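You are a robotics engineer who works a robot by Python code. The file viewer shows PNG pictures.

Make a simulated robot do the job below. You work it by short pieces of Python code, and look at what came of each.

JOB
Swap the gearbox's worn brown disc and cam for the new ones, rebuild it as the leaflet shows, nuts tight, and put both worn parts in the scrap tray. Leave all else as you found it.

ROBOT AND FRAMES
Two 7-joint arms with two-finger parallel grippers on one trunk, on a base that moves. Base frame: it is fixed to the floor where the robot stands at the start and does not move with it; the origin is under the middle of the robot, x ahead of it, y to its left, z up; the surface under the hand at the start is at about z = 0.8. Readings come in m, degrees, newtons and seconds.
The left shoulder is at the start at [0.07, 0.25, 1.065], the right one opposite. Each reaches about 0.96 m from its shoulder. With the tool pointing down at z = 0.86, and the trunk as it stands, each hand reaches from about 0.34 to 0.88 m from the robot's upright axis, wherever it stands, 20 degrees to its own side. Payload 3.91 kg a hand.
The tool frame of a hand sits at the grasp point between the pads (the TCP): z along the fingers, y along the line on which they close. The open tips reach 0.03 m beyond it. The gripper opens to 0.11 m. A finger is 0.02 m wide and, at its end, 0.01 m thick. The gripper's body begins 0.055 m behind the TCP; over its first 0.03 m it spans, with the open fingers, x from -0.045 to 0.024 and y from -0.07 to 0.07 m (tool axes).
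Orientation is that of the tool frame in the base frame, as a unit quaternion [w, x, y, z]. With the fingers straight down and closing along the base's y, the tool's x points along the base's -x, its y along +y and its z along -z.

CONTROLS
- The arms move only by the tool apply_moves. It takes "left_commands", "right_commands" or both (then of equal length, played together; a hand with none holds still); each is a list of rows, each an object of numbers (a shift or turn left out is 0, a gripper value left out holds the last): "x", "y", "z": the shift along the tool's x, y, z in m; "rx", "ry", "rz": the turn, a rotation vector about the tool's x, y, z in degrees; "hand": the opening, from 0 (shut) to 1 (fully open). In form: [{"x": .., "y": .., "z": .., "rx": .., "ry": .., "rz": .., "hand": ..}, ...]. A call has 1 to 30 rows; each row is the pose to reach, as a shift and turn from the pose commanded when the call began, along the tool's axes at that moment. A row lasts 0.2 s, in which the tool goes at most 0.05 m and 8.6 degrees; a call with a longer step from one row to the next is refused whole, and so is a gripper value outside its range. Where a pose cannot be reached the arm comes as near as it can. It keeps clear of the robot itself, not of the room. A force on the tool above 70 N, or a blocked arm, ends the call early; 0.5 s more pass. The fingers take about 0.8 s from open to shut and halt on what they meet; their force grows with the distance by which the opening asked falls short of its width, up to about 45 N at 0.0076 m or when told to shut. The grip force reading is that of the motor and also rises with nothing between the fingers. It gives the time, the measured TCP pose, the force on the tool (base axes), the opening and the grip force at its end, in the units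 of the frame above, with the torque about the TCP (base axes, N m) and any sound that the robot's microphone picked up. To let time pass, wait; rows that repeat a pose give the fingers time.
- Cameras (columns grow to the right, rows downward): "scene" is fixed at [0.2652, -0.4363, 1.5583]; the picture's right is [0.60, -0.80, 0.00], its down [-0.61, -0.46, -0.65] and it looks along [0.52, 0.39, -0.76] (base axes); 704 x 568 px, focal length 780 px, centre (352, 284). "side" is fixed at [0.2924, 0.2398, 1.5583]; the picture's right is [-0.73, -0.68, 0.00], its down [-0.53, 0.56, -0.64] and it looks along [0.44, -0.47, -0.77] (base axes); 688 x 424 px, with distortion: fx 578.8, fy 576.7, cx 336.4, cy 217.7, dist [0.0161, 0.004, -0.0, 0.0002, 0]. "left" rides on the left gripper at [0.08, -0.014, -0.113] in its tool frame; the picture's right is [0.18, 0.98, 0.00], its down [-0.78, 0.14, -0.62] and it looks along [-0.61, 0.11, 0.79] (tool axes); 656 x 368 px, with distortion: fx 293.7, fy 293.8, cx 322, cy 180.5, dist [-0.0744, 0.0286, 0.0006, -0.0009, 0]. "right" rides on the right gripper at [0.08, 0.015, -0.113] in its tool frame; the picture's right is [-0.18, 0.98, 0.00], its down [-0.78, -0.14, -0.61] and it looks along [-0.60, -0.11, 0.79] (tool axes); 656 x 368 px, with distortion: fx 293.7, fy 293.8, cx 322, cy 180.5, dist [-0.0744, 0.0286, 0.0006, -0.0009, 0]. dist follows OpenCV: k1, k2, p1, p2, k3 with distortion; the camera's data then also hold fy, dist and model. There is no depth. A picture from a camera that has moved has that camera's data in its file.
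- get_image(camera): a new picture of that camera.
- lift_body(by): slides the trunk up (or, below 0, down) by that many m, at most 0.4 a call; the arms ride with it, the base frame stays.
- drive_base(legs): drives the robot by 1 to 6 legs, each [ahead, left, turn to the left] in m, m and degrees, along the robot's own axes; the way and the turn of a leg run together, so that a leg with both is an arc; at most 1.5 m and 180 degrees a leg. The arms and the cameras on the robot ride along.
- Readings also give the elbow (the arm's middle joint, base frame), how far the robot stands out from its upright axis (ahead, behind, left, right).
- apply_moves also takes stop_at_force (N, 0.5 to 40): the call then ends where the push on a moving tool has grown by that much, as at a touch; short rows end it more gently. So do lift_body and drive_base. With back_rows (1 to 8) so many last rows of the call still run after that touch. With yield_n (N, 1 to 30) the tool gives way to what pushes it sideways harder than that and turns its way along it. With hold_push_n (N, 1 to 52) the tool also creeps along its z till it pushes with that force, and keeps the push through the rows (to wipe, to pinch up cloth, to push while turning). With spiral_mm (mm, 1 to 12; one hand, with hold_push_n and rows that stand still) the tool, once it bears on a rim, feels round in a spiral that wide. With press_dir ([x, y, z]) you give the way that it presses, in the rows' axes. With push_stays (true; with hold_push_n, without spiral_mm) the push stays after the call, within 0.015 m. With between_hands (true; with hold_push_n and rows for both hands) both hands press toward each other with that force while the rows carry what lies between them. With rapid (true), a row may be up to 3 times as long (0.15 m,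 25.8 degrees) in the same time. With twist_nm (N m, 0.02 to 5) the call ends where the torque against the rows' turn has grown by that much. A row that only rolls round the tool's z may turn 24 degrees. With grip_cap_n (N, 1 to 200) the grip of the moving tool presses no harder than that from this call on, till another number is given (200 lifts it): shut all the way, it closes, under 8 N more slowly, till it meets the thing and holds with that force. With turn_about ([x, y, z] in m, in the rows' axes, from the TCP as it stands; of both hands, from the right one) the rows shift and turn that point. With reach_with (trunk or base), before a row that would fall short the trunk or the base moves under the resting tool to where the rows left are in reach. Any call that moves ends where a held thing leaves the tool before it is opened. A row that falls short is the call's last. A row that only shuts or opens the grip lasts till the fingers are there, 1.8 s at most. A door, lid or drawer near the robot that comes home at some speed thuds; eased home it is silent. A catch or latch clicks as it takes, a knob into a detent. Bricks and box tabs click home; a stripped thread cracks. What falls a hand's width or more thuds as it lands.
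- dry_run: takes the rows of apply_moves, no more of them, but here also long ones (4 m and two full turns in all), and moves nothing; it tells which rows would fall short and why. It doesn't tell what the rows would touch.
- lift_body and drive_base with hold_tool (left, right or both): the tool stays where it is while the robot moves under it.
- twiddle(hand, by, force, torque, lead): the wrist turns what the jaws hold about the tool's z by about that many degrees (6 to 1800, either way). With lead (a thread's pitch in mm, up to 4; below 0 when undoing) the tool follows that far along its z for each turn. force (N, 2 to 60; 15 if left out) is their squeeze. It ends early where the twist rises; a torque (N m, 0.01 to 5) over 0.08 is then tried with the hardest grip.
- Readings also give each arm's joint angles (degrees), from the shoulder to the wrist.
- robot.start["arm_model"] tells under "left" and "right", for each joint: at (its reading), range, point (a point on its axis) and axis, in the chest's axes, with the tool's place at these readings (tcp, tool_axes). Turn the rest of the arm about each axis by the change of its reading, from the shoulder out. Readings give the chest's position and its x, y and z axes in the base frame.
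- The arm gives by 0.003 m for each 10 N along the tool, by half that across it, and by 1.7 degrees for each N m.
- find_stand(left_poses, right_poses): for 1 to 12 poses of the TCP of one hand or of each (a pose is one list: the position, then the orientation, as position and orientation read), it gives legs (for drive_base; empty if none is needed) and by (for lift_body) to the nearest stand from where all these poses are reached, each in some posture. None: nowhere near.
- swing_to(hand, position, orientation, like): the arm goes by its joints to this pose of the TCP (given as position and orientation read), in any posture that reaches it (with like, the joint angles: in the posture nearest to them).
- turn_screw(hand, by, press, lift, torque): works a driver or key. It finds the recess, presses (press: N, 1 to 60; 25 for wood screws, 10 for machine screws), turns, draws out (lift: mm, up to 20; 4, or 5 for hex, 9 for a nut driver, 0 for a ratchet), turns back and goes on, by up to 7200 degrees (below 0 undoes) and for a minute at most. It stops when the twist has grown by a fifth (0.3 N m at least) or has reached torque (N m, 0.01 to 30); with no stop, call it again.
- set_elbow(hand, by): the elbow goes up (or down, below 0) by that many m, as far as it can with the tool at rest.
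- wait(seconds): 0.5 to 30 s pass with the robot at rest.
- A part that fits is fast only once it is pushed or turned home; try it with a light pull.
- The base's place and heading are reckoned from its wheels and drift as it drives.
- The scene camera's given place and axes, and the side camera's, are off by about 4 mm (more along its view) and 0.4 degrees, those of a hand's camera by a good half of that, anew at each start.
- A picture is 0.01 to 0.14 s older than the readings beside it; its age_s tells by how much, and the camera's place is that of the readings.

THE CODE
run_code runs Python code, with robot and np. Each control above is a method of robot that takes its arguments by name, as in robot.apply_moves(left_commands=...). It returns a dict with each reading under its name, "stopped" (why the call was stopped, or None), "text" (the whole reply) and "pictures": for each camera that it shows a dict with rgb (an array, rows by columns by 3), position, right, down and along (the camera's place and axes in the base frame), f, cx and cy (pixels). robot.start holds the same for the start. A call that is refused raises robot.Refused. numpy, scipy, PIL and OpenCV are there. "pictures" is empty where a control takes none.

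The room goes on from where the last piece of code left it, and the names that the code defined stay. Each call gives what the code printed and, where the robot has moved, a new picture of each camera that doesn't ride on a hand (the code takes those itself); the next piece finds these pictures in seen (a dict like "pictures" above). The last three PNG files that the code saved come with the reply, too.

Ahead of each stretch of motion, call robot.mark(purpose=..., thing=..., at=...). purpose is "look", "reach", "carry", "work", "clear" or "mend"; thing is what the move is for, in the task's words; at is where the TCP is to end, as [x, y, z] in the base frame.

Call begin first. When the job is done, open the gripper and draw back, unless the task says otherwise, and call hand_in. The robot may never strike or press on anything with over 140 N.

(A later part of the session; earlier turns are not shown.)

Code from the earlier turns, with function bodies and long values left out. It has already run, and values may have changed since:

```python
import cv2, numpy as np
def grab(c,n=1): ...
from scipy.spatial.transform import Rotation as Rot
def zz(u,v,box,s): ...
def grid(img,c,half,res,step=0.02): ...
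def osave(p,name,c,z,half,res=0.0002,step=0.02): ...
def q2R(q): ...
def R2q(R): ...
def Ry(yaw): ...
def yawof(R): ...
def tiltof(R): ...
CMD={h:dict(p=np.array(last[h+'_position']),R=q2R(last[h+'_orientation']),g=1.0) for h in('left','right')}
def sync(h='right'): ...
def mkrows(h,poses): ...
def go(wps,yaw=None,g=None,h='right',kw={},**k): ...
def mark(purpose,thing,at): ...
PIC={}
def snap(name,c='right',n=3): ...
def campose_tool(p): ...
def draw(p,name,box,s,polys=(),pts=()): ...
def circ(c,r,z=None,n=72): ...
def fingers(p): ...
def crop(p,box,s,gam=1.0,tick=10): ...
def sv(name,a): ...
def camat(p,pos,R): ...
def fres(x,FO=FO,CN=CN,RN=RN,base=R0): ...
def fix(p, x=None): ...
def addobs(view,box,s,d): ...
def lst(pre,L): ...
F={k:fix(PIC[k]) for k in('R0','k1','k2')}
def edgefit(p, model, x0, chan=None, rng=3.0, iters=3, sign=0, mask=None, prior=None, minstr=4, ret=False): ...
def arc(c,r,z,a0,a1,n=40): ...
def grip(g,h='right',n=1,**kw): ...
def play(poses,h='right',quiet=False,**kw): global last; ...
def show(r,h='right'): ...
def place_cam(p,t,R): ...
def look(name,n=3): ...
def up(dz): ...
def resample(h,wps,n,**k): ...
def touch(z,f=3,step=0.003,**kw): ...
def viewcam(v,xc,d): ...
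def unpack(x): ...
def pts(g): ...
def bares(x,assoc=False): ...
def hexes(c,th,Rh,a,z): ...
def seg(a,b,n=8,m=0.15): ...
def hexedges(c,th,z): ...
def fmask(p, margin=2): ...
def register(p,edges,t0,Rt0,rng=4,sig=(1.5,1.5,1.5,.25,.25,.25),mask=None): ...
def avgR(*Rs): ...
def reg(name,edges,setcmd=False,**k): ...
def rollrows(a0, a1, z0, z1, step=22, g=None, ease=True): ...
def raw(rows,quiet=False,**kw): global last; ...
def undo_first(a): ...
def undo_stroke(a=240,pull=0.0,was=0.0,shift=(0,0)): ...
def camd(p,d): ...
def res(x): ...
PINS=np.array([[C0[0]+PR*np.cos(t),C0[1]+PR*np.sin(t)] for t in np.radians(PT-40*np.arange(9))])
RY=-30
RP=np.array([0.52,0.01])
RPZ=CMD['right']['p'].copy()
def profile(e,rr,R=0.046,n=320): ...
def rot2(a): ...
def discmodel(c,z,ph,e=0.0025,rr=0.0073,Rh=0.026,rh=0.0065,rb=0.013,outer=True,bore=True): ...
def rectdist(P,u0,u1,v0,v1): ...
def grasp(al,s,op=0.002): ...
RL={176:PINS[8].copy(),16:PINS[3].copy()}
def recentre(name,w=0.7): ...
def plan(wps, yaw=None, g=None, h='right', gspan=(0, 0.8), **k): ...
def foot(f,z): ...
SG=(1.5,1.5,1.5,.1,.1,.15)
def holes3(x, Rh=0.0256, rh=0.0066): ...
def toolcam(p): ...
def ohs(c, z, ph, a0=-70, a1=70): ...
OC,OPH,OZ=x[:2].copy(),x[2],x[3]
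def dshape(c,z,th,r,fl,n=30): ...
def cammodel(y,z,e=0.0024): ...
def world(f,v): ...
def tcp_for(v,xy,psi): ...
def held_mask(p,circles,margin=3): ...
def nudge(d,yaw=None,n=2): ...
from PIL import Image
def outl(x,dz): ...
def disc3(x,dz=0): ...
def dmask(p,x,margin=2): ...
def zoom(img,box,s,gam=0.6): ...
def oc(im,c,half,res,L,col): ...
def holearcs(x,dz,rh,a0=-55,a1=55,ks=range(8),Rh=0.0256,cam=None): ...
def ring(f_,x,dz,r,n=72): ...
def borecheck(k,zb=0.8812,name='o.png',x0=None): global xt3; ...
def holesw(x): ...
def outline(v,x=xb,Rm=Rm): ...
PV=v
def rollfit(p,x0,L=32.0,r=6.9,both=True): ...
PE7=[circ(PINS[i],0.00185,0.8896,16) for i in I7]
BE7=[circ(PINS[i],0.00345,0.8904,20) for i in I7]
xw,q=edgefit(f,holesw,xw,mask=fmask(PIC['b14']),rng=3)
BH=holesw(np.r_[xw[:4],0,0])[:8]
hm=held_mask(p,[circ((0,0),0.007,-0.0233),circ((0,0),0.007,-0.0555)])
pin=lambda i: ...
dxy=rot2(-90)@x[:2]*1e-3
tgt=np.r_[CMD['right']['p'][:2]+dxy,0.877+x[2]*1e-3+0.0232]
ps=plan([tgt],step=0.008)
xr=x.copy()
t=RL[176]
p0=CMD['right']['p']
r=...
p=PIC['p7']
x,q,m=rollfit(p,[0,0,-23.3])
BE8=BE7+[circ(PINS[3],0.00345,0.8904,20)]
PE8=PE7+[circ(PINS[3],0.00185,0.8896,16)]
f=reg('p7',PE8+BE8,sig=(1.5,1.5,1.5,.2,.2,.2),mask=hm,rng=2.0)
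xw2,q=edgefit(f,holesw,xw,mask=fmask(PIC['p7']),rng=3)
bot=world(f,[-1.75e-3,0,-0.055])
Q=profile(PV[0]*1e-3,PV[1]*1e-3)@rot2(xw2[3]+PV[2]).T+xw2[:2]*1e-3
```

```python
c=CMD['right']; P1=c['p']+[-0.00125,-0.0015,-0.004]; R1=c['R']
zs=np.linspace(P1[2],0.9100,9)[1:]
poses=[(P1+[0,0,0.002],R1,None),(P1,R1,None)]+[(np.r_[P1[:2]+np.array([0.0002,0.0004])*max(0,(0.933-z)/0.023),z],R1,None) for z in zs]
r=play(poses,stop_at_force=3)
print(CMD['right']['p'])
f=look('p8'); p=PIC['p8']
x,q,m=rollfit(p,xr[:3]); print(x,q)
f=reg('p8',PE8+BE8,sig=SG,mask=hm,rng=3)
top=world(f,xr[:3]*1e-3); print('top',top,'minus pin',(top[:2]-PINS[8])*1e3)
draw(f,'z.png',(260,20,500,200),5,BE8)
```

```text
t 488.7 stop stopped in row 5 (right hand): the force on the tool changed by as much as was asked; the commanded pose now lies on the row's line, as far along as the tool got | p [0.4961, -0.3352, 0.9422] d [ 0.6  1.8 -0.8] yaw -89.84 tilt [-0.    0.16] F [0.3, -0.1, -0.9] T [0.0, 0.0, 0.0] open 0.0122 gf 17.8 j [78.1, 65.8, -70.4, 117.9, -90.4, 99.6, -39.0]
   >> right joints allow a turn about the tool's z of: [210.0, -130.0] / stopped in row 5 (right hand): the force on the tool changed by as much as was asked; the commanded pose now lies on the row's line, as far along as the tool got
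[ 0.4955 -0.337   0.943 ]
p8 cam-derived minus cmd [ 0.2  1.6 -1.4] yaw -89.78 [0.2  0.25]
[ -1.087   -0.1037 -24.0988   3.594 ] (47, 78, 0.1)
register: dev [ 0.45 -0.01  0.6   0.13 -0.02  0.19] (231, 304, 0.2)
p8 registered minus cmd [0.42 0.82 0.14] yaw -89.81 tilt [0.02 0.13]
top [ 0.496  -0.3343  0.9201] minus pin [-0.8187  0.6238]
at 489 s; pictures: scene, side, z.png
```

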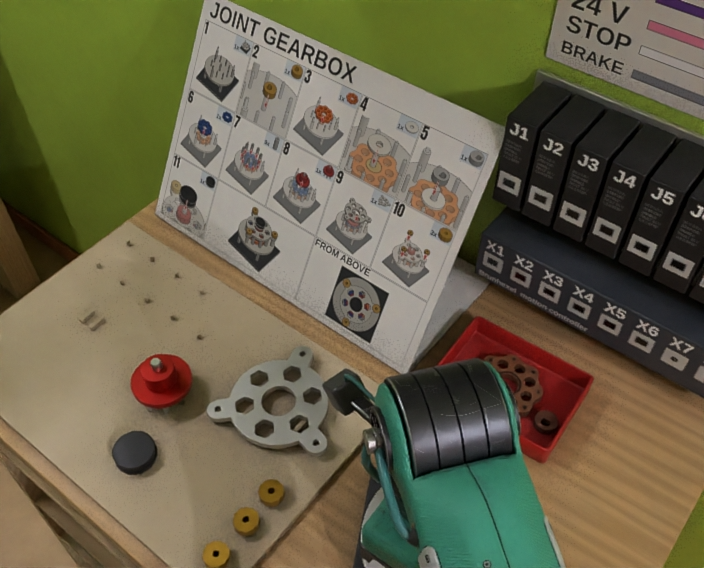

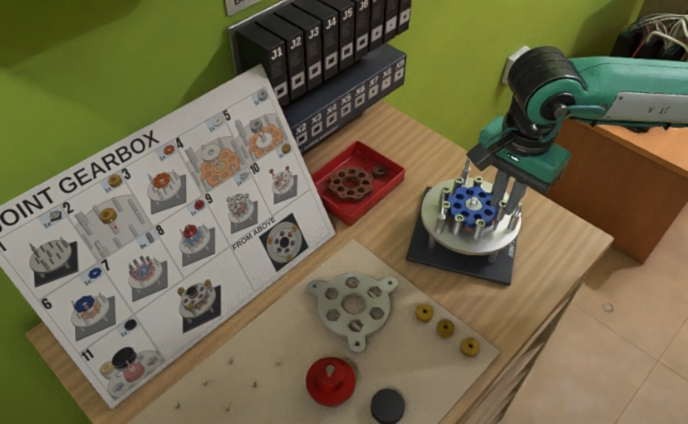

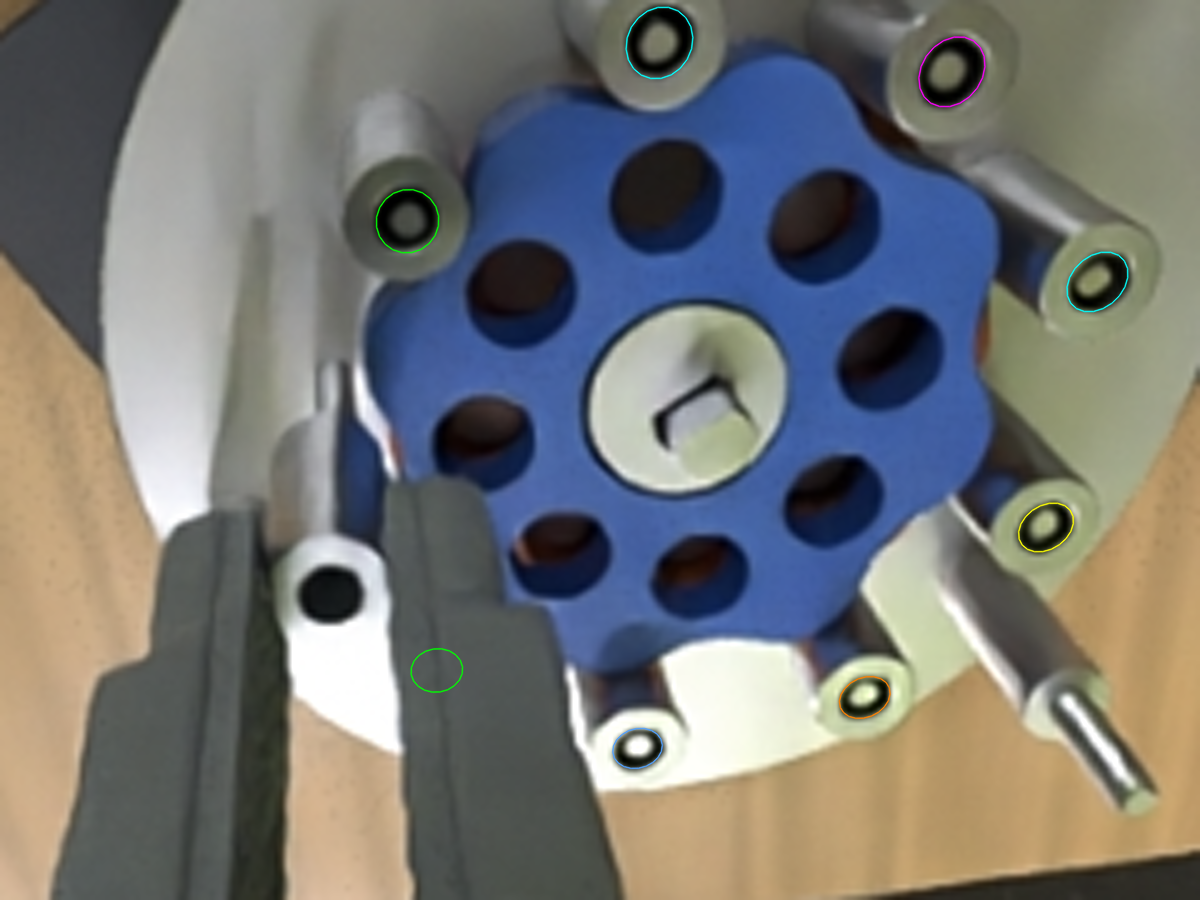

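```python
c=CMD['right']; P1=c['p']+[0.00035,-0.0008,0.0]; R1=c['R']
zs=np.linspace(P1[2],0.9105,9)[1:]
poses=[(P1,R1,None)]+[(np.r_[P1[:2]+np.array([0.0001,0.0004])*max(0,(0.933-z)/0.023),z],R1,None) for z in zs]
r=play(poses,stop_at_force=4)
print(CMD['right']['p'])
f=look('p9'); p=PIC['p9']
x,q,m=rollfit(p,xr[:3]); print(x,q)
f=reg('p9',PE8+BE8,sig=SG,mask=hm,rng=3)
top=world(f,xr[:3]*1e-3); print('top',top,'minus pin',(top[:2]-PINS[8])*1e3)
draw(f,'z.png',(260,20,500,200),5,BE8)
```

```text
t 491.4 stop stopped in row 9 (right hand): the force on the tool changed by as much as was asked; the commanded pose now lies on the row's line, as far along as the tool got | p [0.4973, -0.3365, 0.9117] d [ 1.3  1.  -0.8] yaw -89.84 tilt [0.16 0.16] F [0.5, 1.0, 0.6] T [0.0, 0.02, 0.0] open 0.0122 gf 17.7 j [74.9, 66.2, -71.7, 117.9, -93.4, 96.4, -39.7]
   >> right joints allow a turn about the tool's z of: [210.0, -130.0] / stopped in row 9 (right hand): the force on the tool changed by as much as was asked; the commanded pose now lies on the row's line, as far along as the tool got
[ 0.496  -0.3375  0.9125]
p9 cam-derived minus cmd [ 0.  0. -1.] yaw -89.72 [0.21 0.16]
[ -1.3183  -0.0992 -23.5991   3.5366] (42, 78, 0.2)
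register: dev [ 0.83 -0.46  0.28  0.15 -0.02  0.22] (233, 304, 0.2)
p9 registered minus cmd [ 1.02 -0.43 -0.04] yaw -89.78 tilt [0.02 0.15]
top [ 0.497  -0.336   0.8894] minus pin [ 0.2138 -1.0629]
at 491 s; pictures: scene, side, z.png
```

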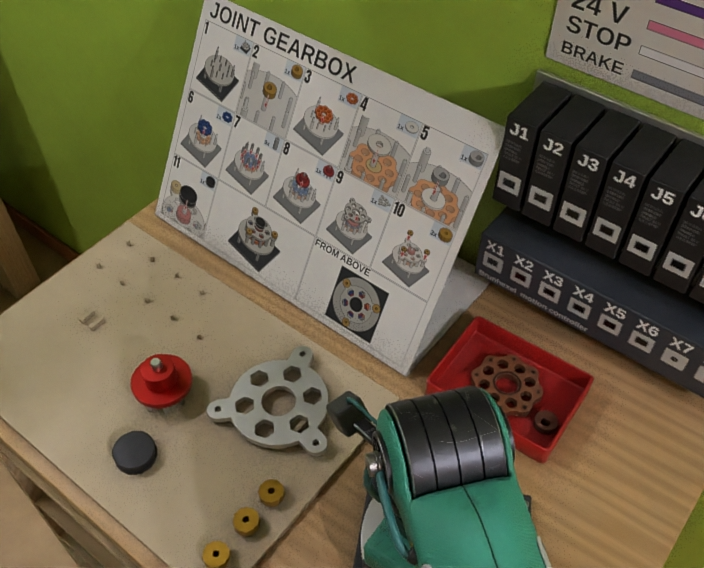

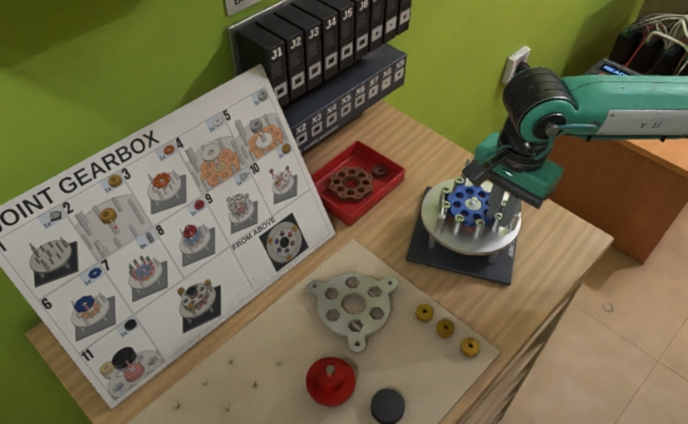

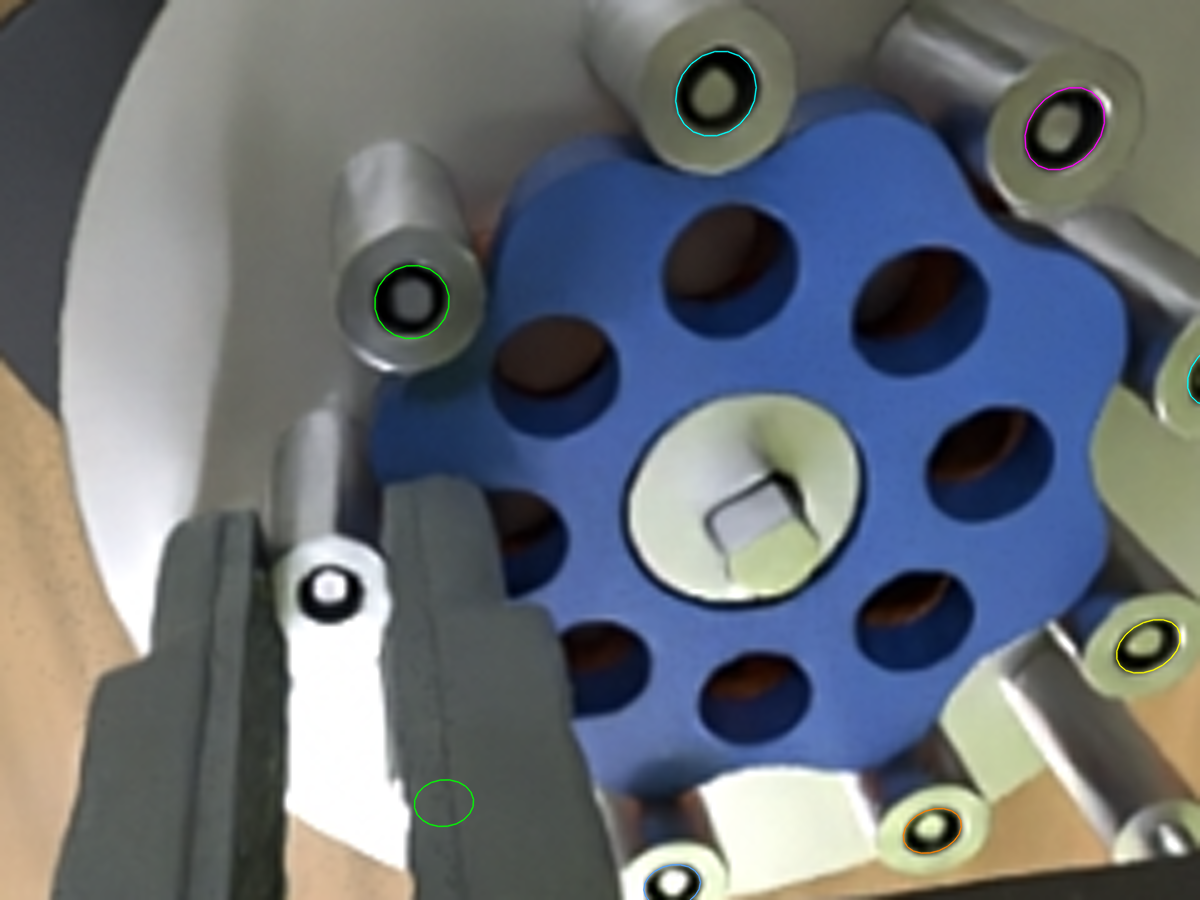

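```python
xw3,q=edgefit(F['p9'],holesw,xw2,mask=fmask(PIC['p9']),rng=3); print(xw3,q)
for k in ('r1','r2','r3','r4','r5','d1'): print(k,F[k]['tp'],round(yawof(F[k]['tR']),2),F[k]['open'])
print(OC,OPH,OZ,RP,RPZ,RY)
A=np.hstack([zoom(PIC[k]['rgb'],(230,20,430,220),2.5,0.7) for k in ('r1','r2','r3')])
B=np.hstack([zoom(PIC[k]['rgb'],(230,20,430,220),2.5,0.7) for k in ('r4','r5','d1')])
Image.fromarray(np.vstack([A,B])).save('z.png')
sc=grab('scene',8); sd=grab('side',8)
Image.fromarray(np.hstack([zoom(sc['rgb'],(120,340,200,420),9,0.6),zoom(sd['rgb'],(295,344,375,424),9,0.6)])).save('z2.png')
```

```text
[ 542.0641 -337.3295  881.6999  137.7134   -0.1687   -3.7057] (168, 205, 0.14)
r1 [ 0.5427 -0.3369  0.9629] -29.84 0.0931
r2 [ 0.5431 -0.3391  0.9258] -29.97 0.0354
r3 [ 0.5427 -0.3383  0.9697] -29.99 0.0356
r4 [0.52   0.01   0.8709] -30.0 0.0356
r5 [0.52   0.01   0.8709] -30.0 0.0523
d1 [ 0.5429 -0.3387  0.952 ] -29.85 0.0827
[ 0.5435 -0.3405] 138.19028673242062 0.8683190704983446 [0.52 0.01] [0.52   0.01   0.8709] -30
at 491 s; pictures: z.png, z2.png
```

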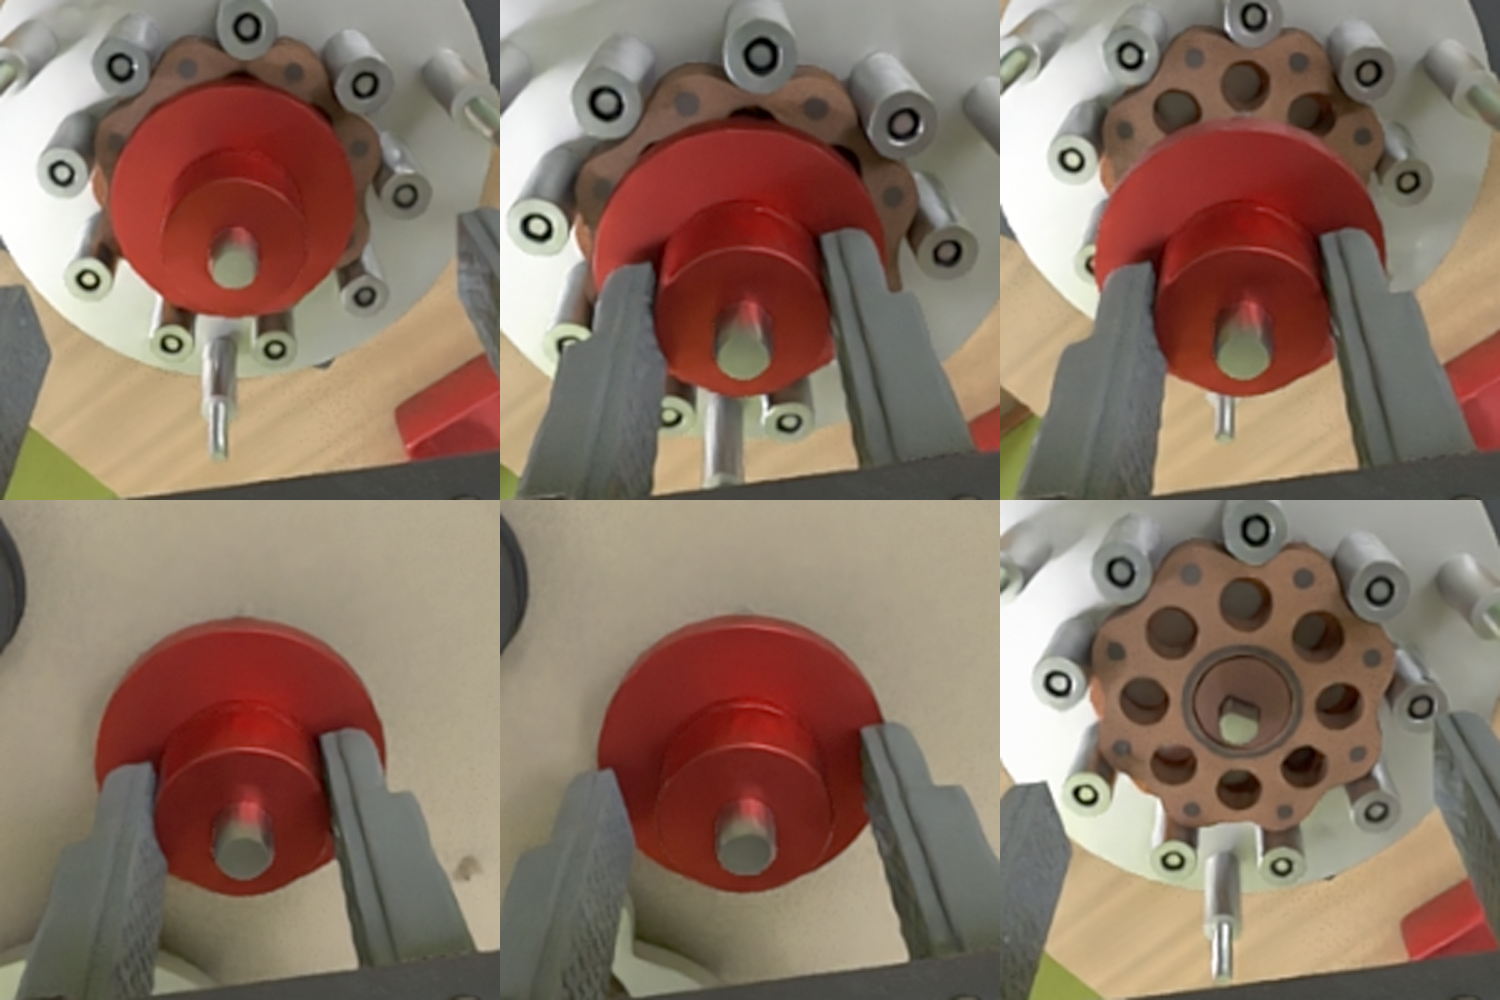

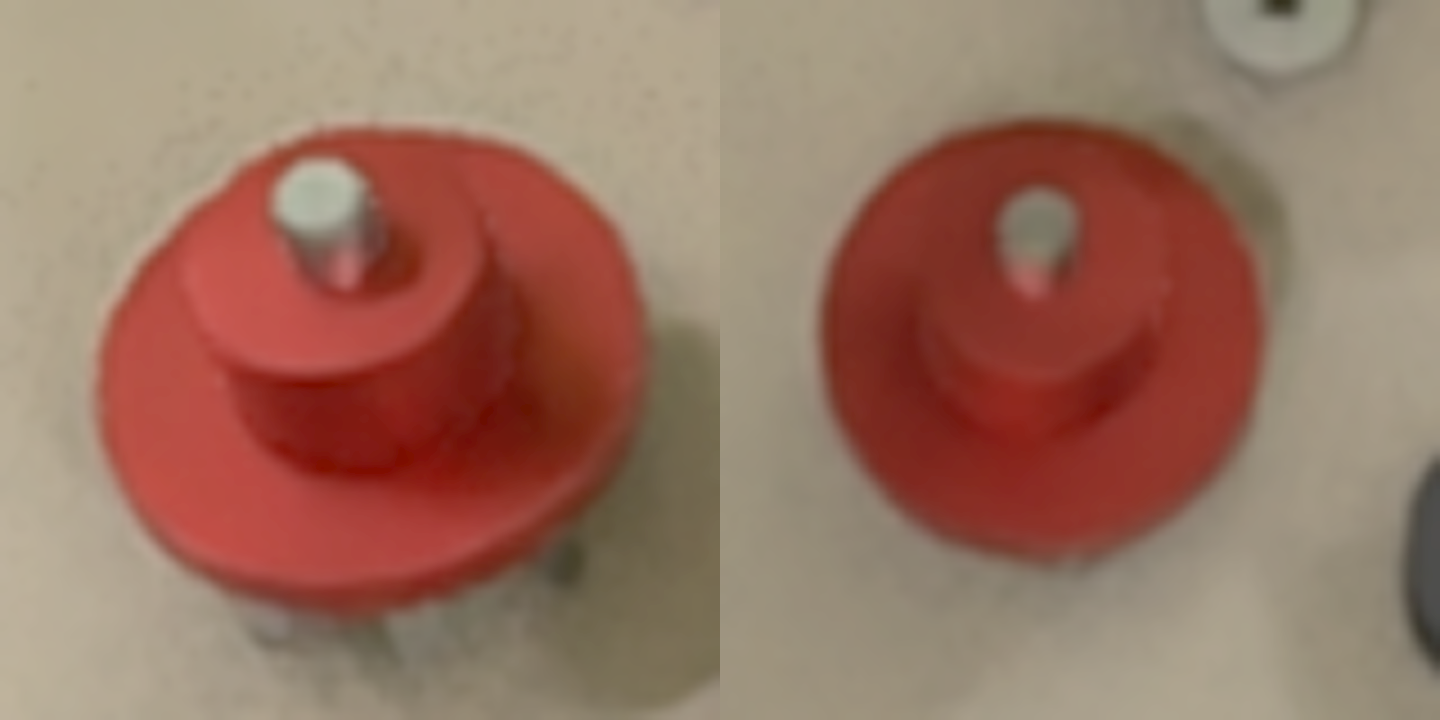

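```python
p0=CMD['right']['p'].copy()
mark('clear','roller',p0+[0.012,0.01,0.045])
r=play([(p0,CMD['right']['R'],0.22)],quiet=True)
r=go([p0+[0,0,0.022],p0+[0.012,0.01,0.047]],yaw=-84,yspan=(0.5,1),step=0.02)
f=look('p10'); p=PIC['p10']
BE9=BE8+[circ(PINS[8],0.00345,0.8904,20)]; PE9=PE8+[circ(PINS[8],0.00185,0.8896,16)]
f=reg('p10',BE9,sig=SG,rng=3); f=reg('p10',PE9+BE9,sig=SG,rng=2.5)
xw3,q=edgefit(f,holesw,xw2,mask=fmask(p),rng=3); print(xw3,q)
draw(f,'z.png',(240,30,480,210),5,BE9+holesw(xw3))
```

```text
t 493.5 stop None | p [0.5082, -0.3245, 0.9596] d [0.2 3.  0.1] yaw -84.00 tilt [0.07 0.25] F [-0.5, 0.1, 0.0] T [-0.03, -0.02, -0.01] open 0.0243 gf 0.0 j [79.3, 63.0, -69.0, 115.8, -89.5, 102.0, -44.1]
   >> right joints allow a turn about the tool's z of: [210.0, -120.0]
p10 cam-derived minus cmd [-1.   1.3 -0.4] yaw -84.00 [0.12 0.3 ]
register: dev [ 0.53 -0.03 -0.39  0.03 -0.01  0.02] (151, 189, 0.2)
p10 registered minus cmd [-0.    1.11 -0.22] yaw -83.98 tilt [0.01 0.03]
register: dev [ 0.41  0.25  0.09  0.05 -0.02 -0.03] (259, 342, 0.2)
p10 registered minus cmd [-0.12  1.38  0.26] yaw -84.03 tilt [0.02 0.05]
[ 542.6256 -337.3522  880.1292  138.6122   -0.7682    0.1943] (148, 205, 0.11)
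at 493 s; pictures: scene, side, z.png
```

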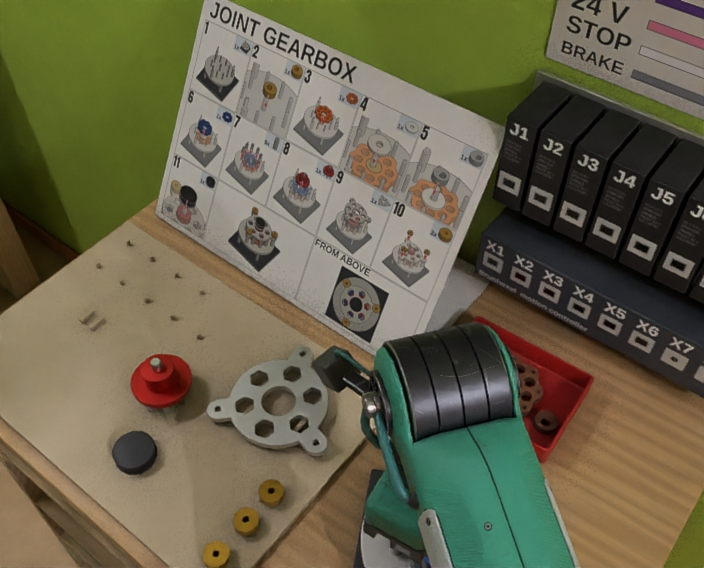

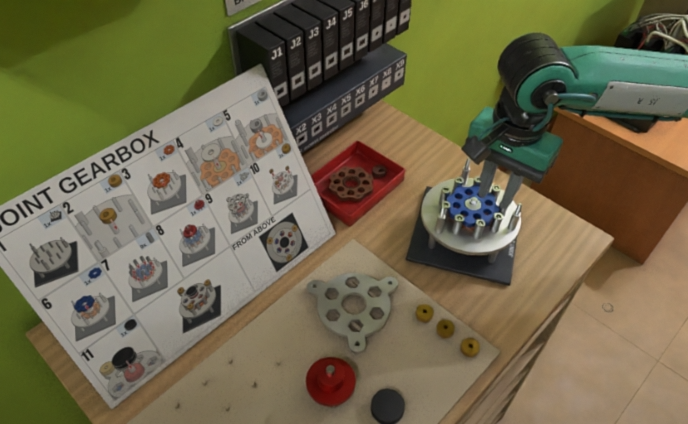

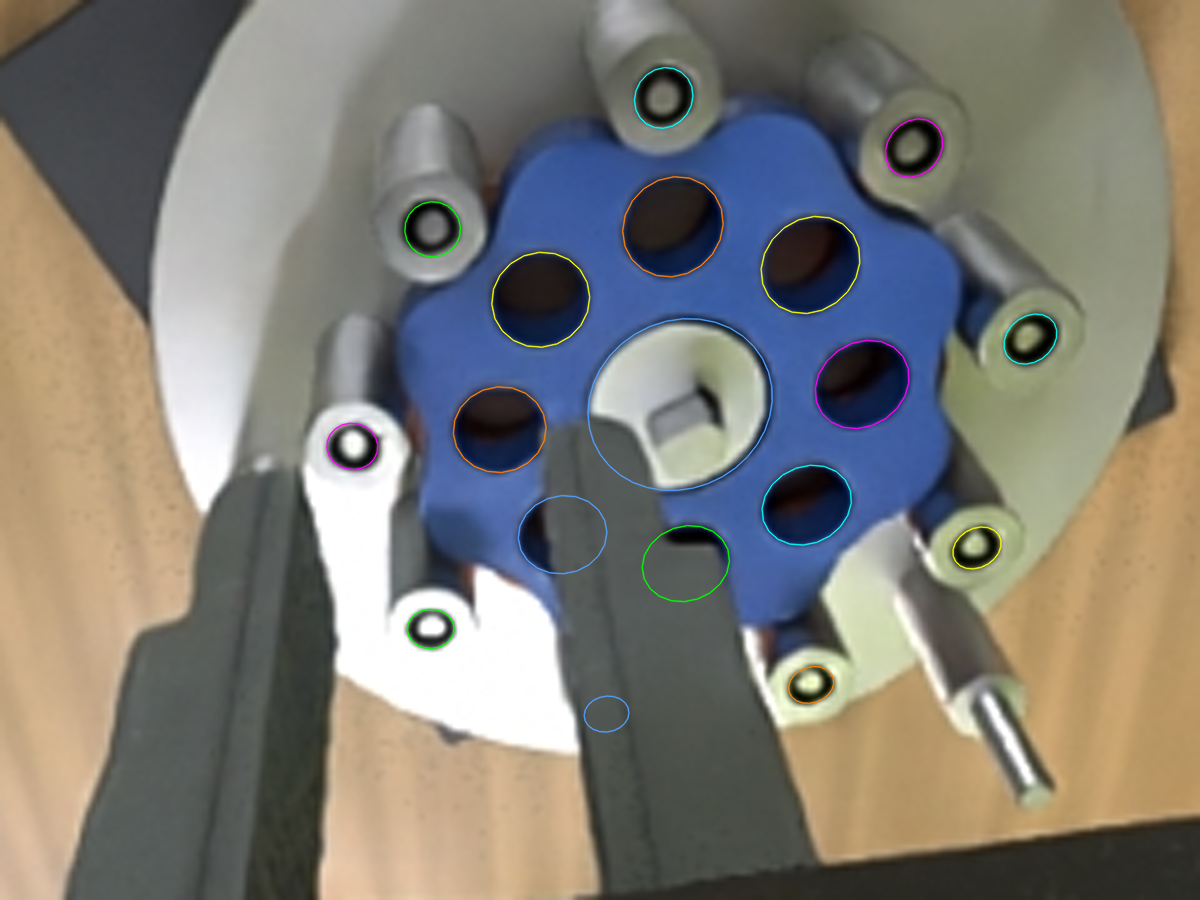

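```python
for k in ('d1','g7','w6','m4','b14y','p3','p7','p8','p10'):
    f=F[k]
    try:
        out=[]
        x,q=edgefit(f,lambda x:dshape(x[:2]*1e-3,0.8905,x[2],x[3]*1e-3,x[4]*1e-3),[542.6,-338.3,115,4.6,2.8],rng=2.5,mask=fmask(PIC[k]))
        print(k,np.round(f['tp'],3),round(yawof(f['tR'])),np.round(x,2),q)
    except Exception as e: print(k,e)
def carr(x,rf=0.0322,rhb=0.018,rs=0.005):
    # x: centre (mm) of the hub's top in the upright tool frame, tilts
    Rm=Rot.from_rotvec([x[3],x[4],0],degrees=True).as_matrix()
    L=[circ((0,0),rhb,0,48),circ((0,0),rs,0.0102,24),arc((0,0),rf,-0.0213,80,280,50)]
    return [X@Rm.T+x[:3]*1e-3 for X in L]
for k in ('r2','r3','r4','r5'):
    p=PIC[k]; tc=toolcam(p)
    x,q=edgefit(tc,lambda x:carr(np.r_[x[:3],0,0],x[3]*1e-3,0.018,x[4]*1e-3),[0,0,-13.5,32.2,5],rng=3,mask=fmask(p)); print(k,np.round(x,2),q)
draw(tc,'z.png',(250,40,410,200),6,carr(np.r_[x[:3],0,0],x[3]*1e-3,0.018,x[4]*1e-3)+[circ(rot2(138.15+30+45*j)@[0.0256,0]+x[:2]*1e-3,0.0035,-0.0645) for j in range(8)])
Image.fromarray(np.hstack([zoom(PIC[k]['rgb'],(305,50,350,85),11,0.9) for k in ('r3','r4','r5')])).save('z2.png')
```

```text
d1 [ 0.543 -0.339  0.952] -30 [ 542.69 -338.73  118.88    4.77    2.95] (44, 44, 0.1)
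g7 [ 0.541 -0.335  0.929] 26 [ 543.08 -338.07  103.14    4.72    3.48] (35, 44, 0.1)
numpy/_core/fromnumeric.py:3860: RuntimeWarning: Mean of empty slice.
  return _methods._mean(a, axis=axis, dtype=dtype,
numpy/_core/_methods.py:144: RuntimeWarning: invalid value encountered in scalar divide
  ret = ret.dtype.type(ret / rcount)
w6 [ 0.732 -0.29   0.835] 0 [ 542.6 -338.3  115.     4.6    2.8] (0, 44, nan)
m4 [ 0.733 -0.346  0.868] -90 [ 542.6 -338.3  115.     4.6    2.8] (0, 44, nan)
b14y [ 0.54  -0.316  0.943] -86 [ 541.91 -338.85  114.34    5.05    2.6 ] (40, 44, 0.2)
p3 [ 0.586 -0.325  0.953] -84 [ 542.22 -339.38  118.1     5.07    3.22] (40, 44, 0.13)
p7 [ 0.497 -0.335  0.953] -90 [ 542.82 -338.61  112.39    5.25    2.49] (41, 44, 0.21)
p8 [ 0.496 -0.336  0.943] -90 [ 543.14 -338.73  117.83    4.98    2.94] (40, 44, 0.25)
p10 [ 0.508 -0.326  0.96 ] -84 [ 541.67 -338.24  116.44    6.22    1.88] (32, 44, 0.18)
r2 [  1.2   -0.17 -15.39  33.87   5.17] (93, 124, 0.49)
r3 [  2.1   -0.57 -16.66  34.27   5.13] (92, 124, 0.39)
r4 [  2.61  -0.55 -17.72  34.19   5.66] (88, 124, 0.39)
r5 [  1.15   0.2  -16.64  33.81   5.51] (96, 124, 0.45)
at 493 s; pictures: z.png, z2.png
```

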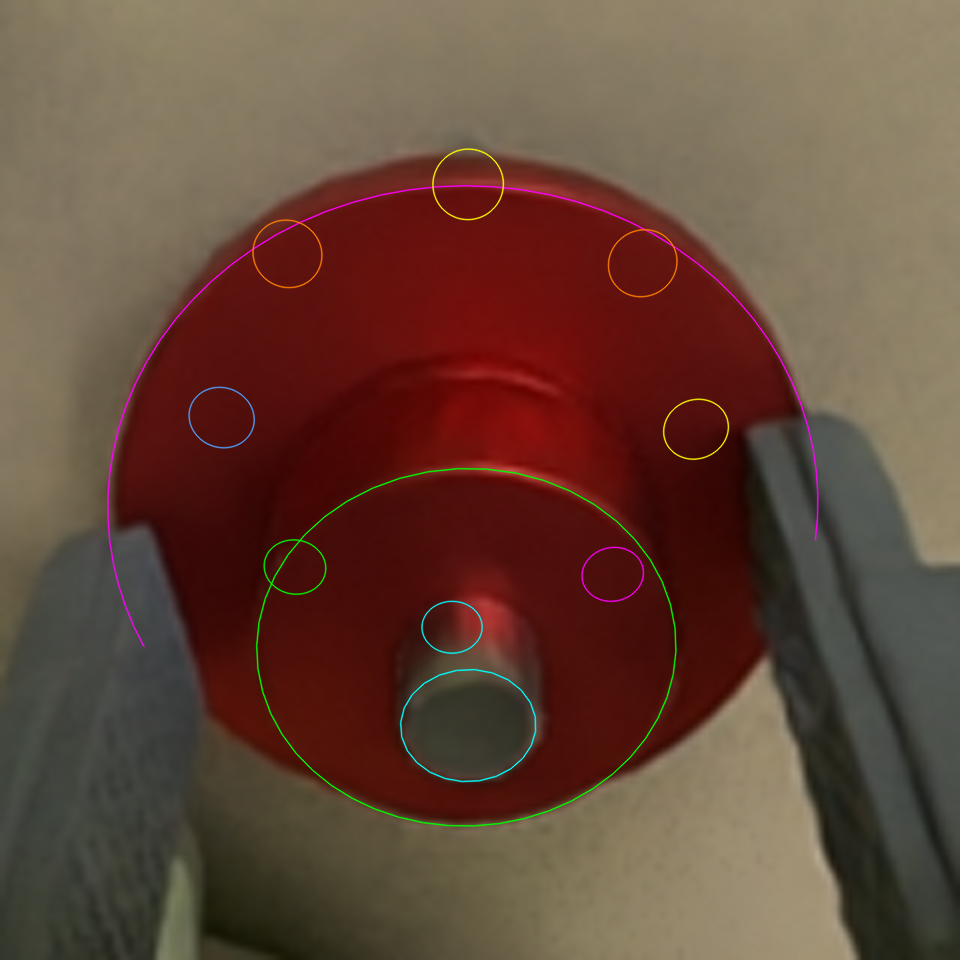

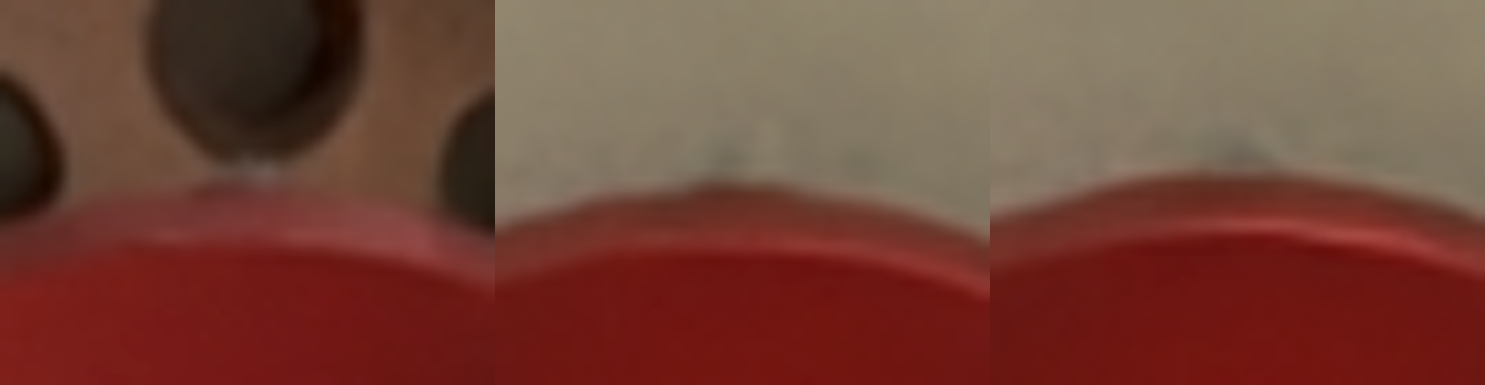

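```python
mark('reach','red carrier',[0.52,0.01,0.871])
r=go([[0.512,-0.24,0.965],[0.519,-0.04,0.94],[0.52,0.008,0.908],[0.52,0.0085,0.873]],yaw=-30,g=0.475,gspan=(0.1,1),yspan=(0,0.85))
f=look('c4',4); p=PIC['c4']
def redness(img): return img[...,0]-0.5*(img[...,1]+img[...,2])
def carsil(x,s):
    # silhouettes: flange's lower rim (near), upper rim (sides), hub's top rim (far), stub's top
    Rm=Rot.from_rotvec([x[3],x[4],0],degrees=True).as_matrix()
    L=[arc((0,0),s[0]*1e-3,-s[2]*1e-3,120,225,40),arc((0,0),s[0]*1e-3,-0.0213,50,100,14),arc((0,0),s[0]*1e-3,-0.0213,250,300,14),arc((0,0),s[1]*1e-3,0,-40,25,24)]
    return [X@Rm.T+x[:3]*1e-3 for X in L]
for k in ('r2','r3','r4','r5','c4'):
    p=PIC[k]; tc=toolcam(p)
    x,q=edgefit(tc,lambda x:carsil(np.r_[x[:3],0,0],[33.0,18.0,x[3]]),[0,0,-14,28],rng=5,mask=fmask(p),chan=redness,iters=4); print(k,np.round(x,2),q)
Image.fromarray(np.hstack([zoom(PIC[k]['rgb'],(250,40,410,200),4.5,0.7) for k in ('r5','c4')])).save('z.png')
draw(tc,'z2.png',(250,40,410,200),5,carsil(np.r_[x[:3],0,0],[33.0,18.0,x[3]]))
```

```text
t 496.7 stop None | p [0.5196, 0.0122, 0.8726] d [-0.4  3.7 -0.4] yaw -29.91 tilt [-0.03 -0.11] F [-0.1, -0.6, 0.0] T [0.02, 0.04, -0.02] open 0.0525 gf 0.0 j [79.4, 17.8, -83.4, 101.6, -99.4, 95.1, -67.2]
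   >> right joints allow a turn about the tool's z of: [240.0, -100.0]
c4 cam-derived minus cmd [-1.4  3.8 -1.3] yaw -29.94 [-0.08  0.02]
r2 [ -0.48   0.1  -13.81  20.91] (69, 92, 0.19)
r3 [  0.67  -0.25 -15.53  30.29] (64, 92, 0.18)
r4 [  0.89  -0.26 -15.75  30.59] (68, 92, 0.18)
r5 [  0.36   0.53 -16.03  30.32] (66, 92, 0.1)
c4 [  1.3    0.12 -17.65  31.21] (67, 92, 0.19)
at 497 s; pictures: scene, side, z.png, z2.png
```

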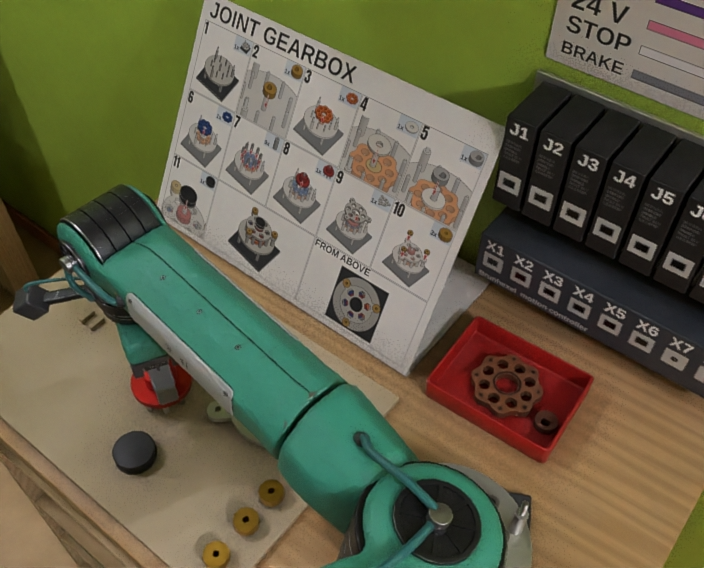

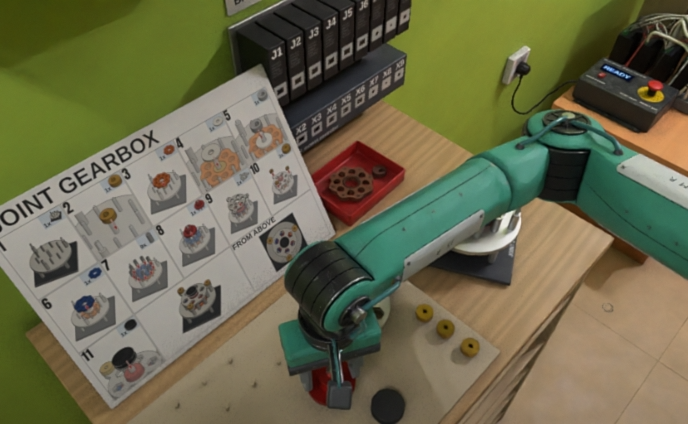

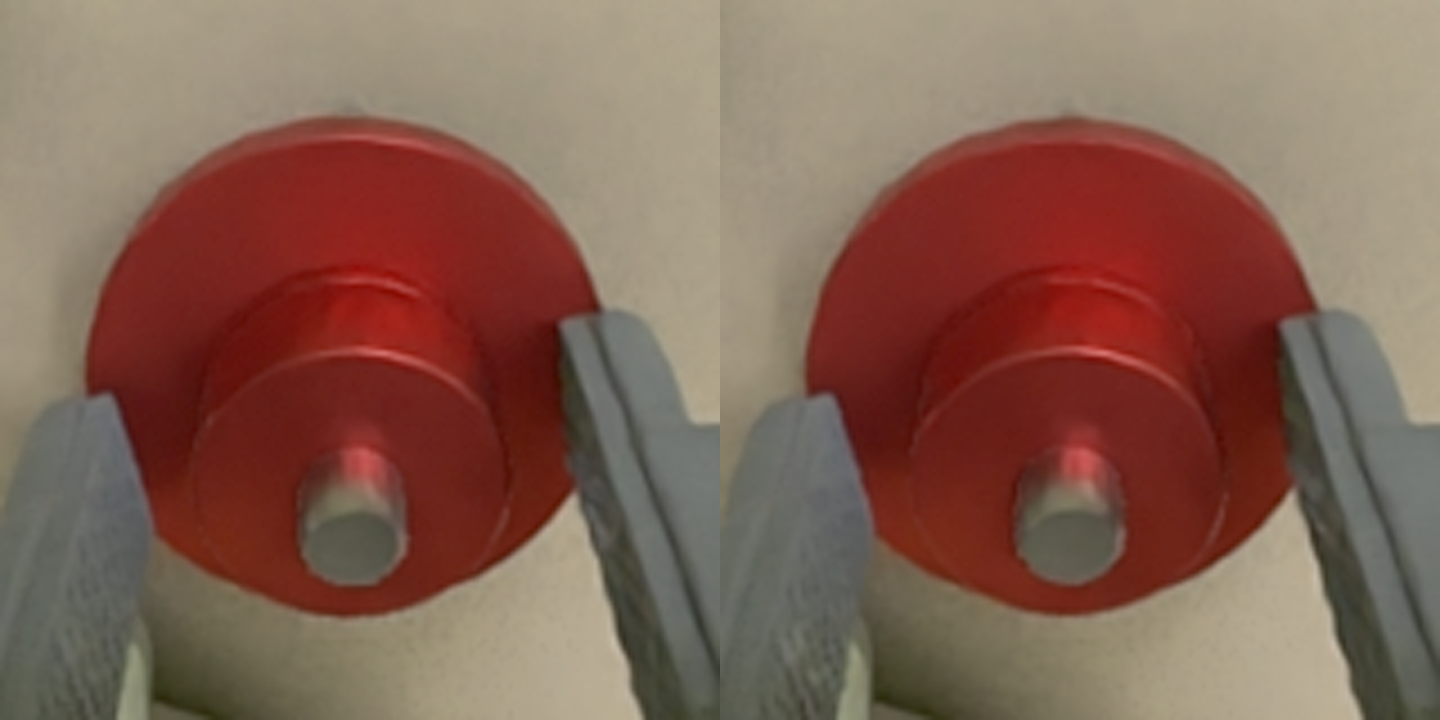

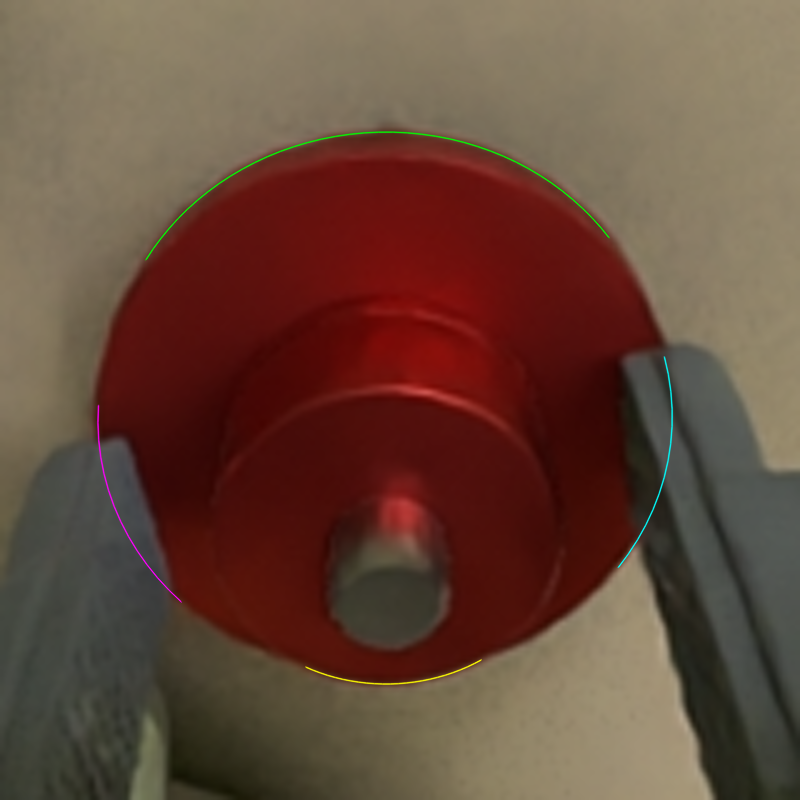

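```python
c=CMD['right']; P1=c['p']+np.r_[rot2(-30)@[0.0005,0.0002],-0.002]
r=play([(P1,c['R'],None),(P1,c['R'],0.0)],grip_cap_n=35)
def carfit(k,x0=[0.6,0,-15.5]):
    p=PIC[k]; tc=toolcam(p)
    x,q=edgefit(tc,lambda x:carsil(np.r_[x[:3],0,0],[33.0,18.0,30.4]),x0,rng=3,mask=fmask(p),chan=redness,iters=4); print(k,np.round(x,2),q); return x
p=snap('c5',n=4); xc3=carfit('r3'); xc=carfit('c5')
assert np.abs(xc-xc3).max()<2.0
SH=np.array([0.5428,-0.3387])
vC=np.r_[np.array([-0.4,0.1])+(xc-xc3)[:2],-14.0+(xc-xc3)[2]]*1e-3
tx=tcp_for(vC,SH,-30); print(tx)
mark('carry','red carrier',[*tx,0.925])
p0=CMD['right']['p']
r=go([p0+[0,0,0.03],[0.523,-0.05,0.96],[0.538,-0.25,1.003],[tx[0],tx[1]+0.004,0.995],[*tx,0.962]])
f=look('c6',4); p=PIC['c6']; xc6=carfit('c6')
cm=held_mask(p,[circ((0,0),0.0335,-0.0355),circ((0,0),0.0335,-0.046),circ((0,0),0.018,-0.014)])
f=reg('c6',BE9,sig=SG,rng=4,mask=cm); f=reg('c6',PE9+BE9,sig=SG,rng=3,mask=cm)
print('axis at pins',world(f,np.r_[vC[:2],-0.065]))
draw(f,'z.png',(220,10,440,200),5,BE9+holesw(np.r_[xw3[:4],0,0]))
```

```text
t 498.7 stop None | p [0.5199, 0.0121, 0.8688] d [-0.6  3.7 -2.2] yaw -30.02 tilt [0. 0.] F [-0.1, 0.5, -0.3] T [0.0, 0.01, -0.01] open 0.0354 gf 31.0 j [79.2, 17.8, -83.6, 101.7, -99.6, 94.9, -67.2]
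   >> right joints allow a turn about the tool's z of: [240.0, -100.0]
r3 [  0.67  -0.3  -15.53] (63, 92, 0.2)
c5 [  0.83  -0.14 -14.63] (69, 92, 0.2)
[ 0.5429 -0.339 ]
t 503.5 stop None | p [0.5436, -0.3373, 0.9618] d [ 0.7  1.7 -0.2] yaw -30.02 tilt [0. 0.] F [0.2, 0.9, -1.9] T [-0.02, -0.01, -0.02] open 0.0354 gf 31.4 j [82.8, 60.8, -72.3, 108.8, -89.8, 101.7, -102.6]
   >> right joints allow a turn about the tool's z of: [270.0, -70.0]
c6 cam-derived minus cmd [0.5 2.6 0.2] yaw -29.94 [0.1  0.06]
c6 [  0.67  -0.05 -14.31] (69, 92, 0.19)
register: dev [ 0.22 -0.37  0.22  0.01 -0.01 -0.17] (107, 189, 0.3)
c6 registered minus cmd [0.35 0.79 0.47] yaw -30.17 tilt [0.01 0.01]
register: dev [ 0.08 -0.27  0.56  0.01 -0.03 -0.13] (169, 342, 0.2)
c6 registered minus cmd [0.21 0.89 0.81] yaw -30.13 tilt [0.03 0.01]
axis at pins [ 0.543  -0.3378  0.8978]
at 503 s; pictures: scene, side, z.png
```

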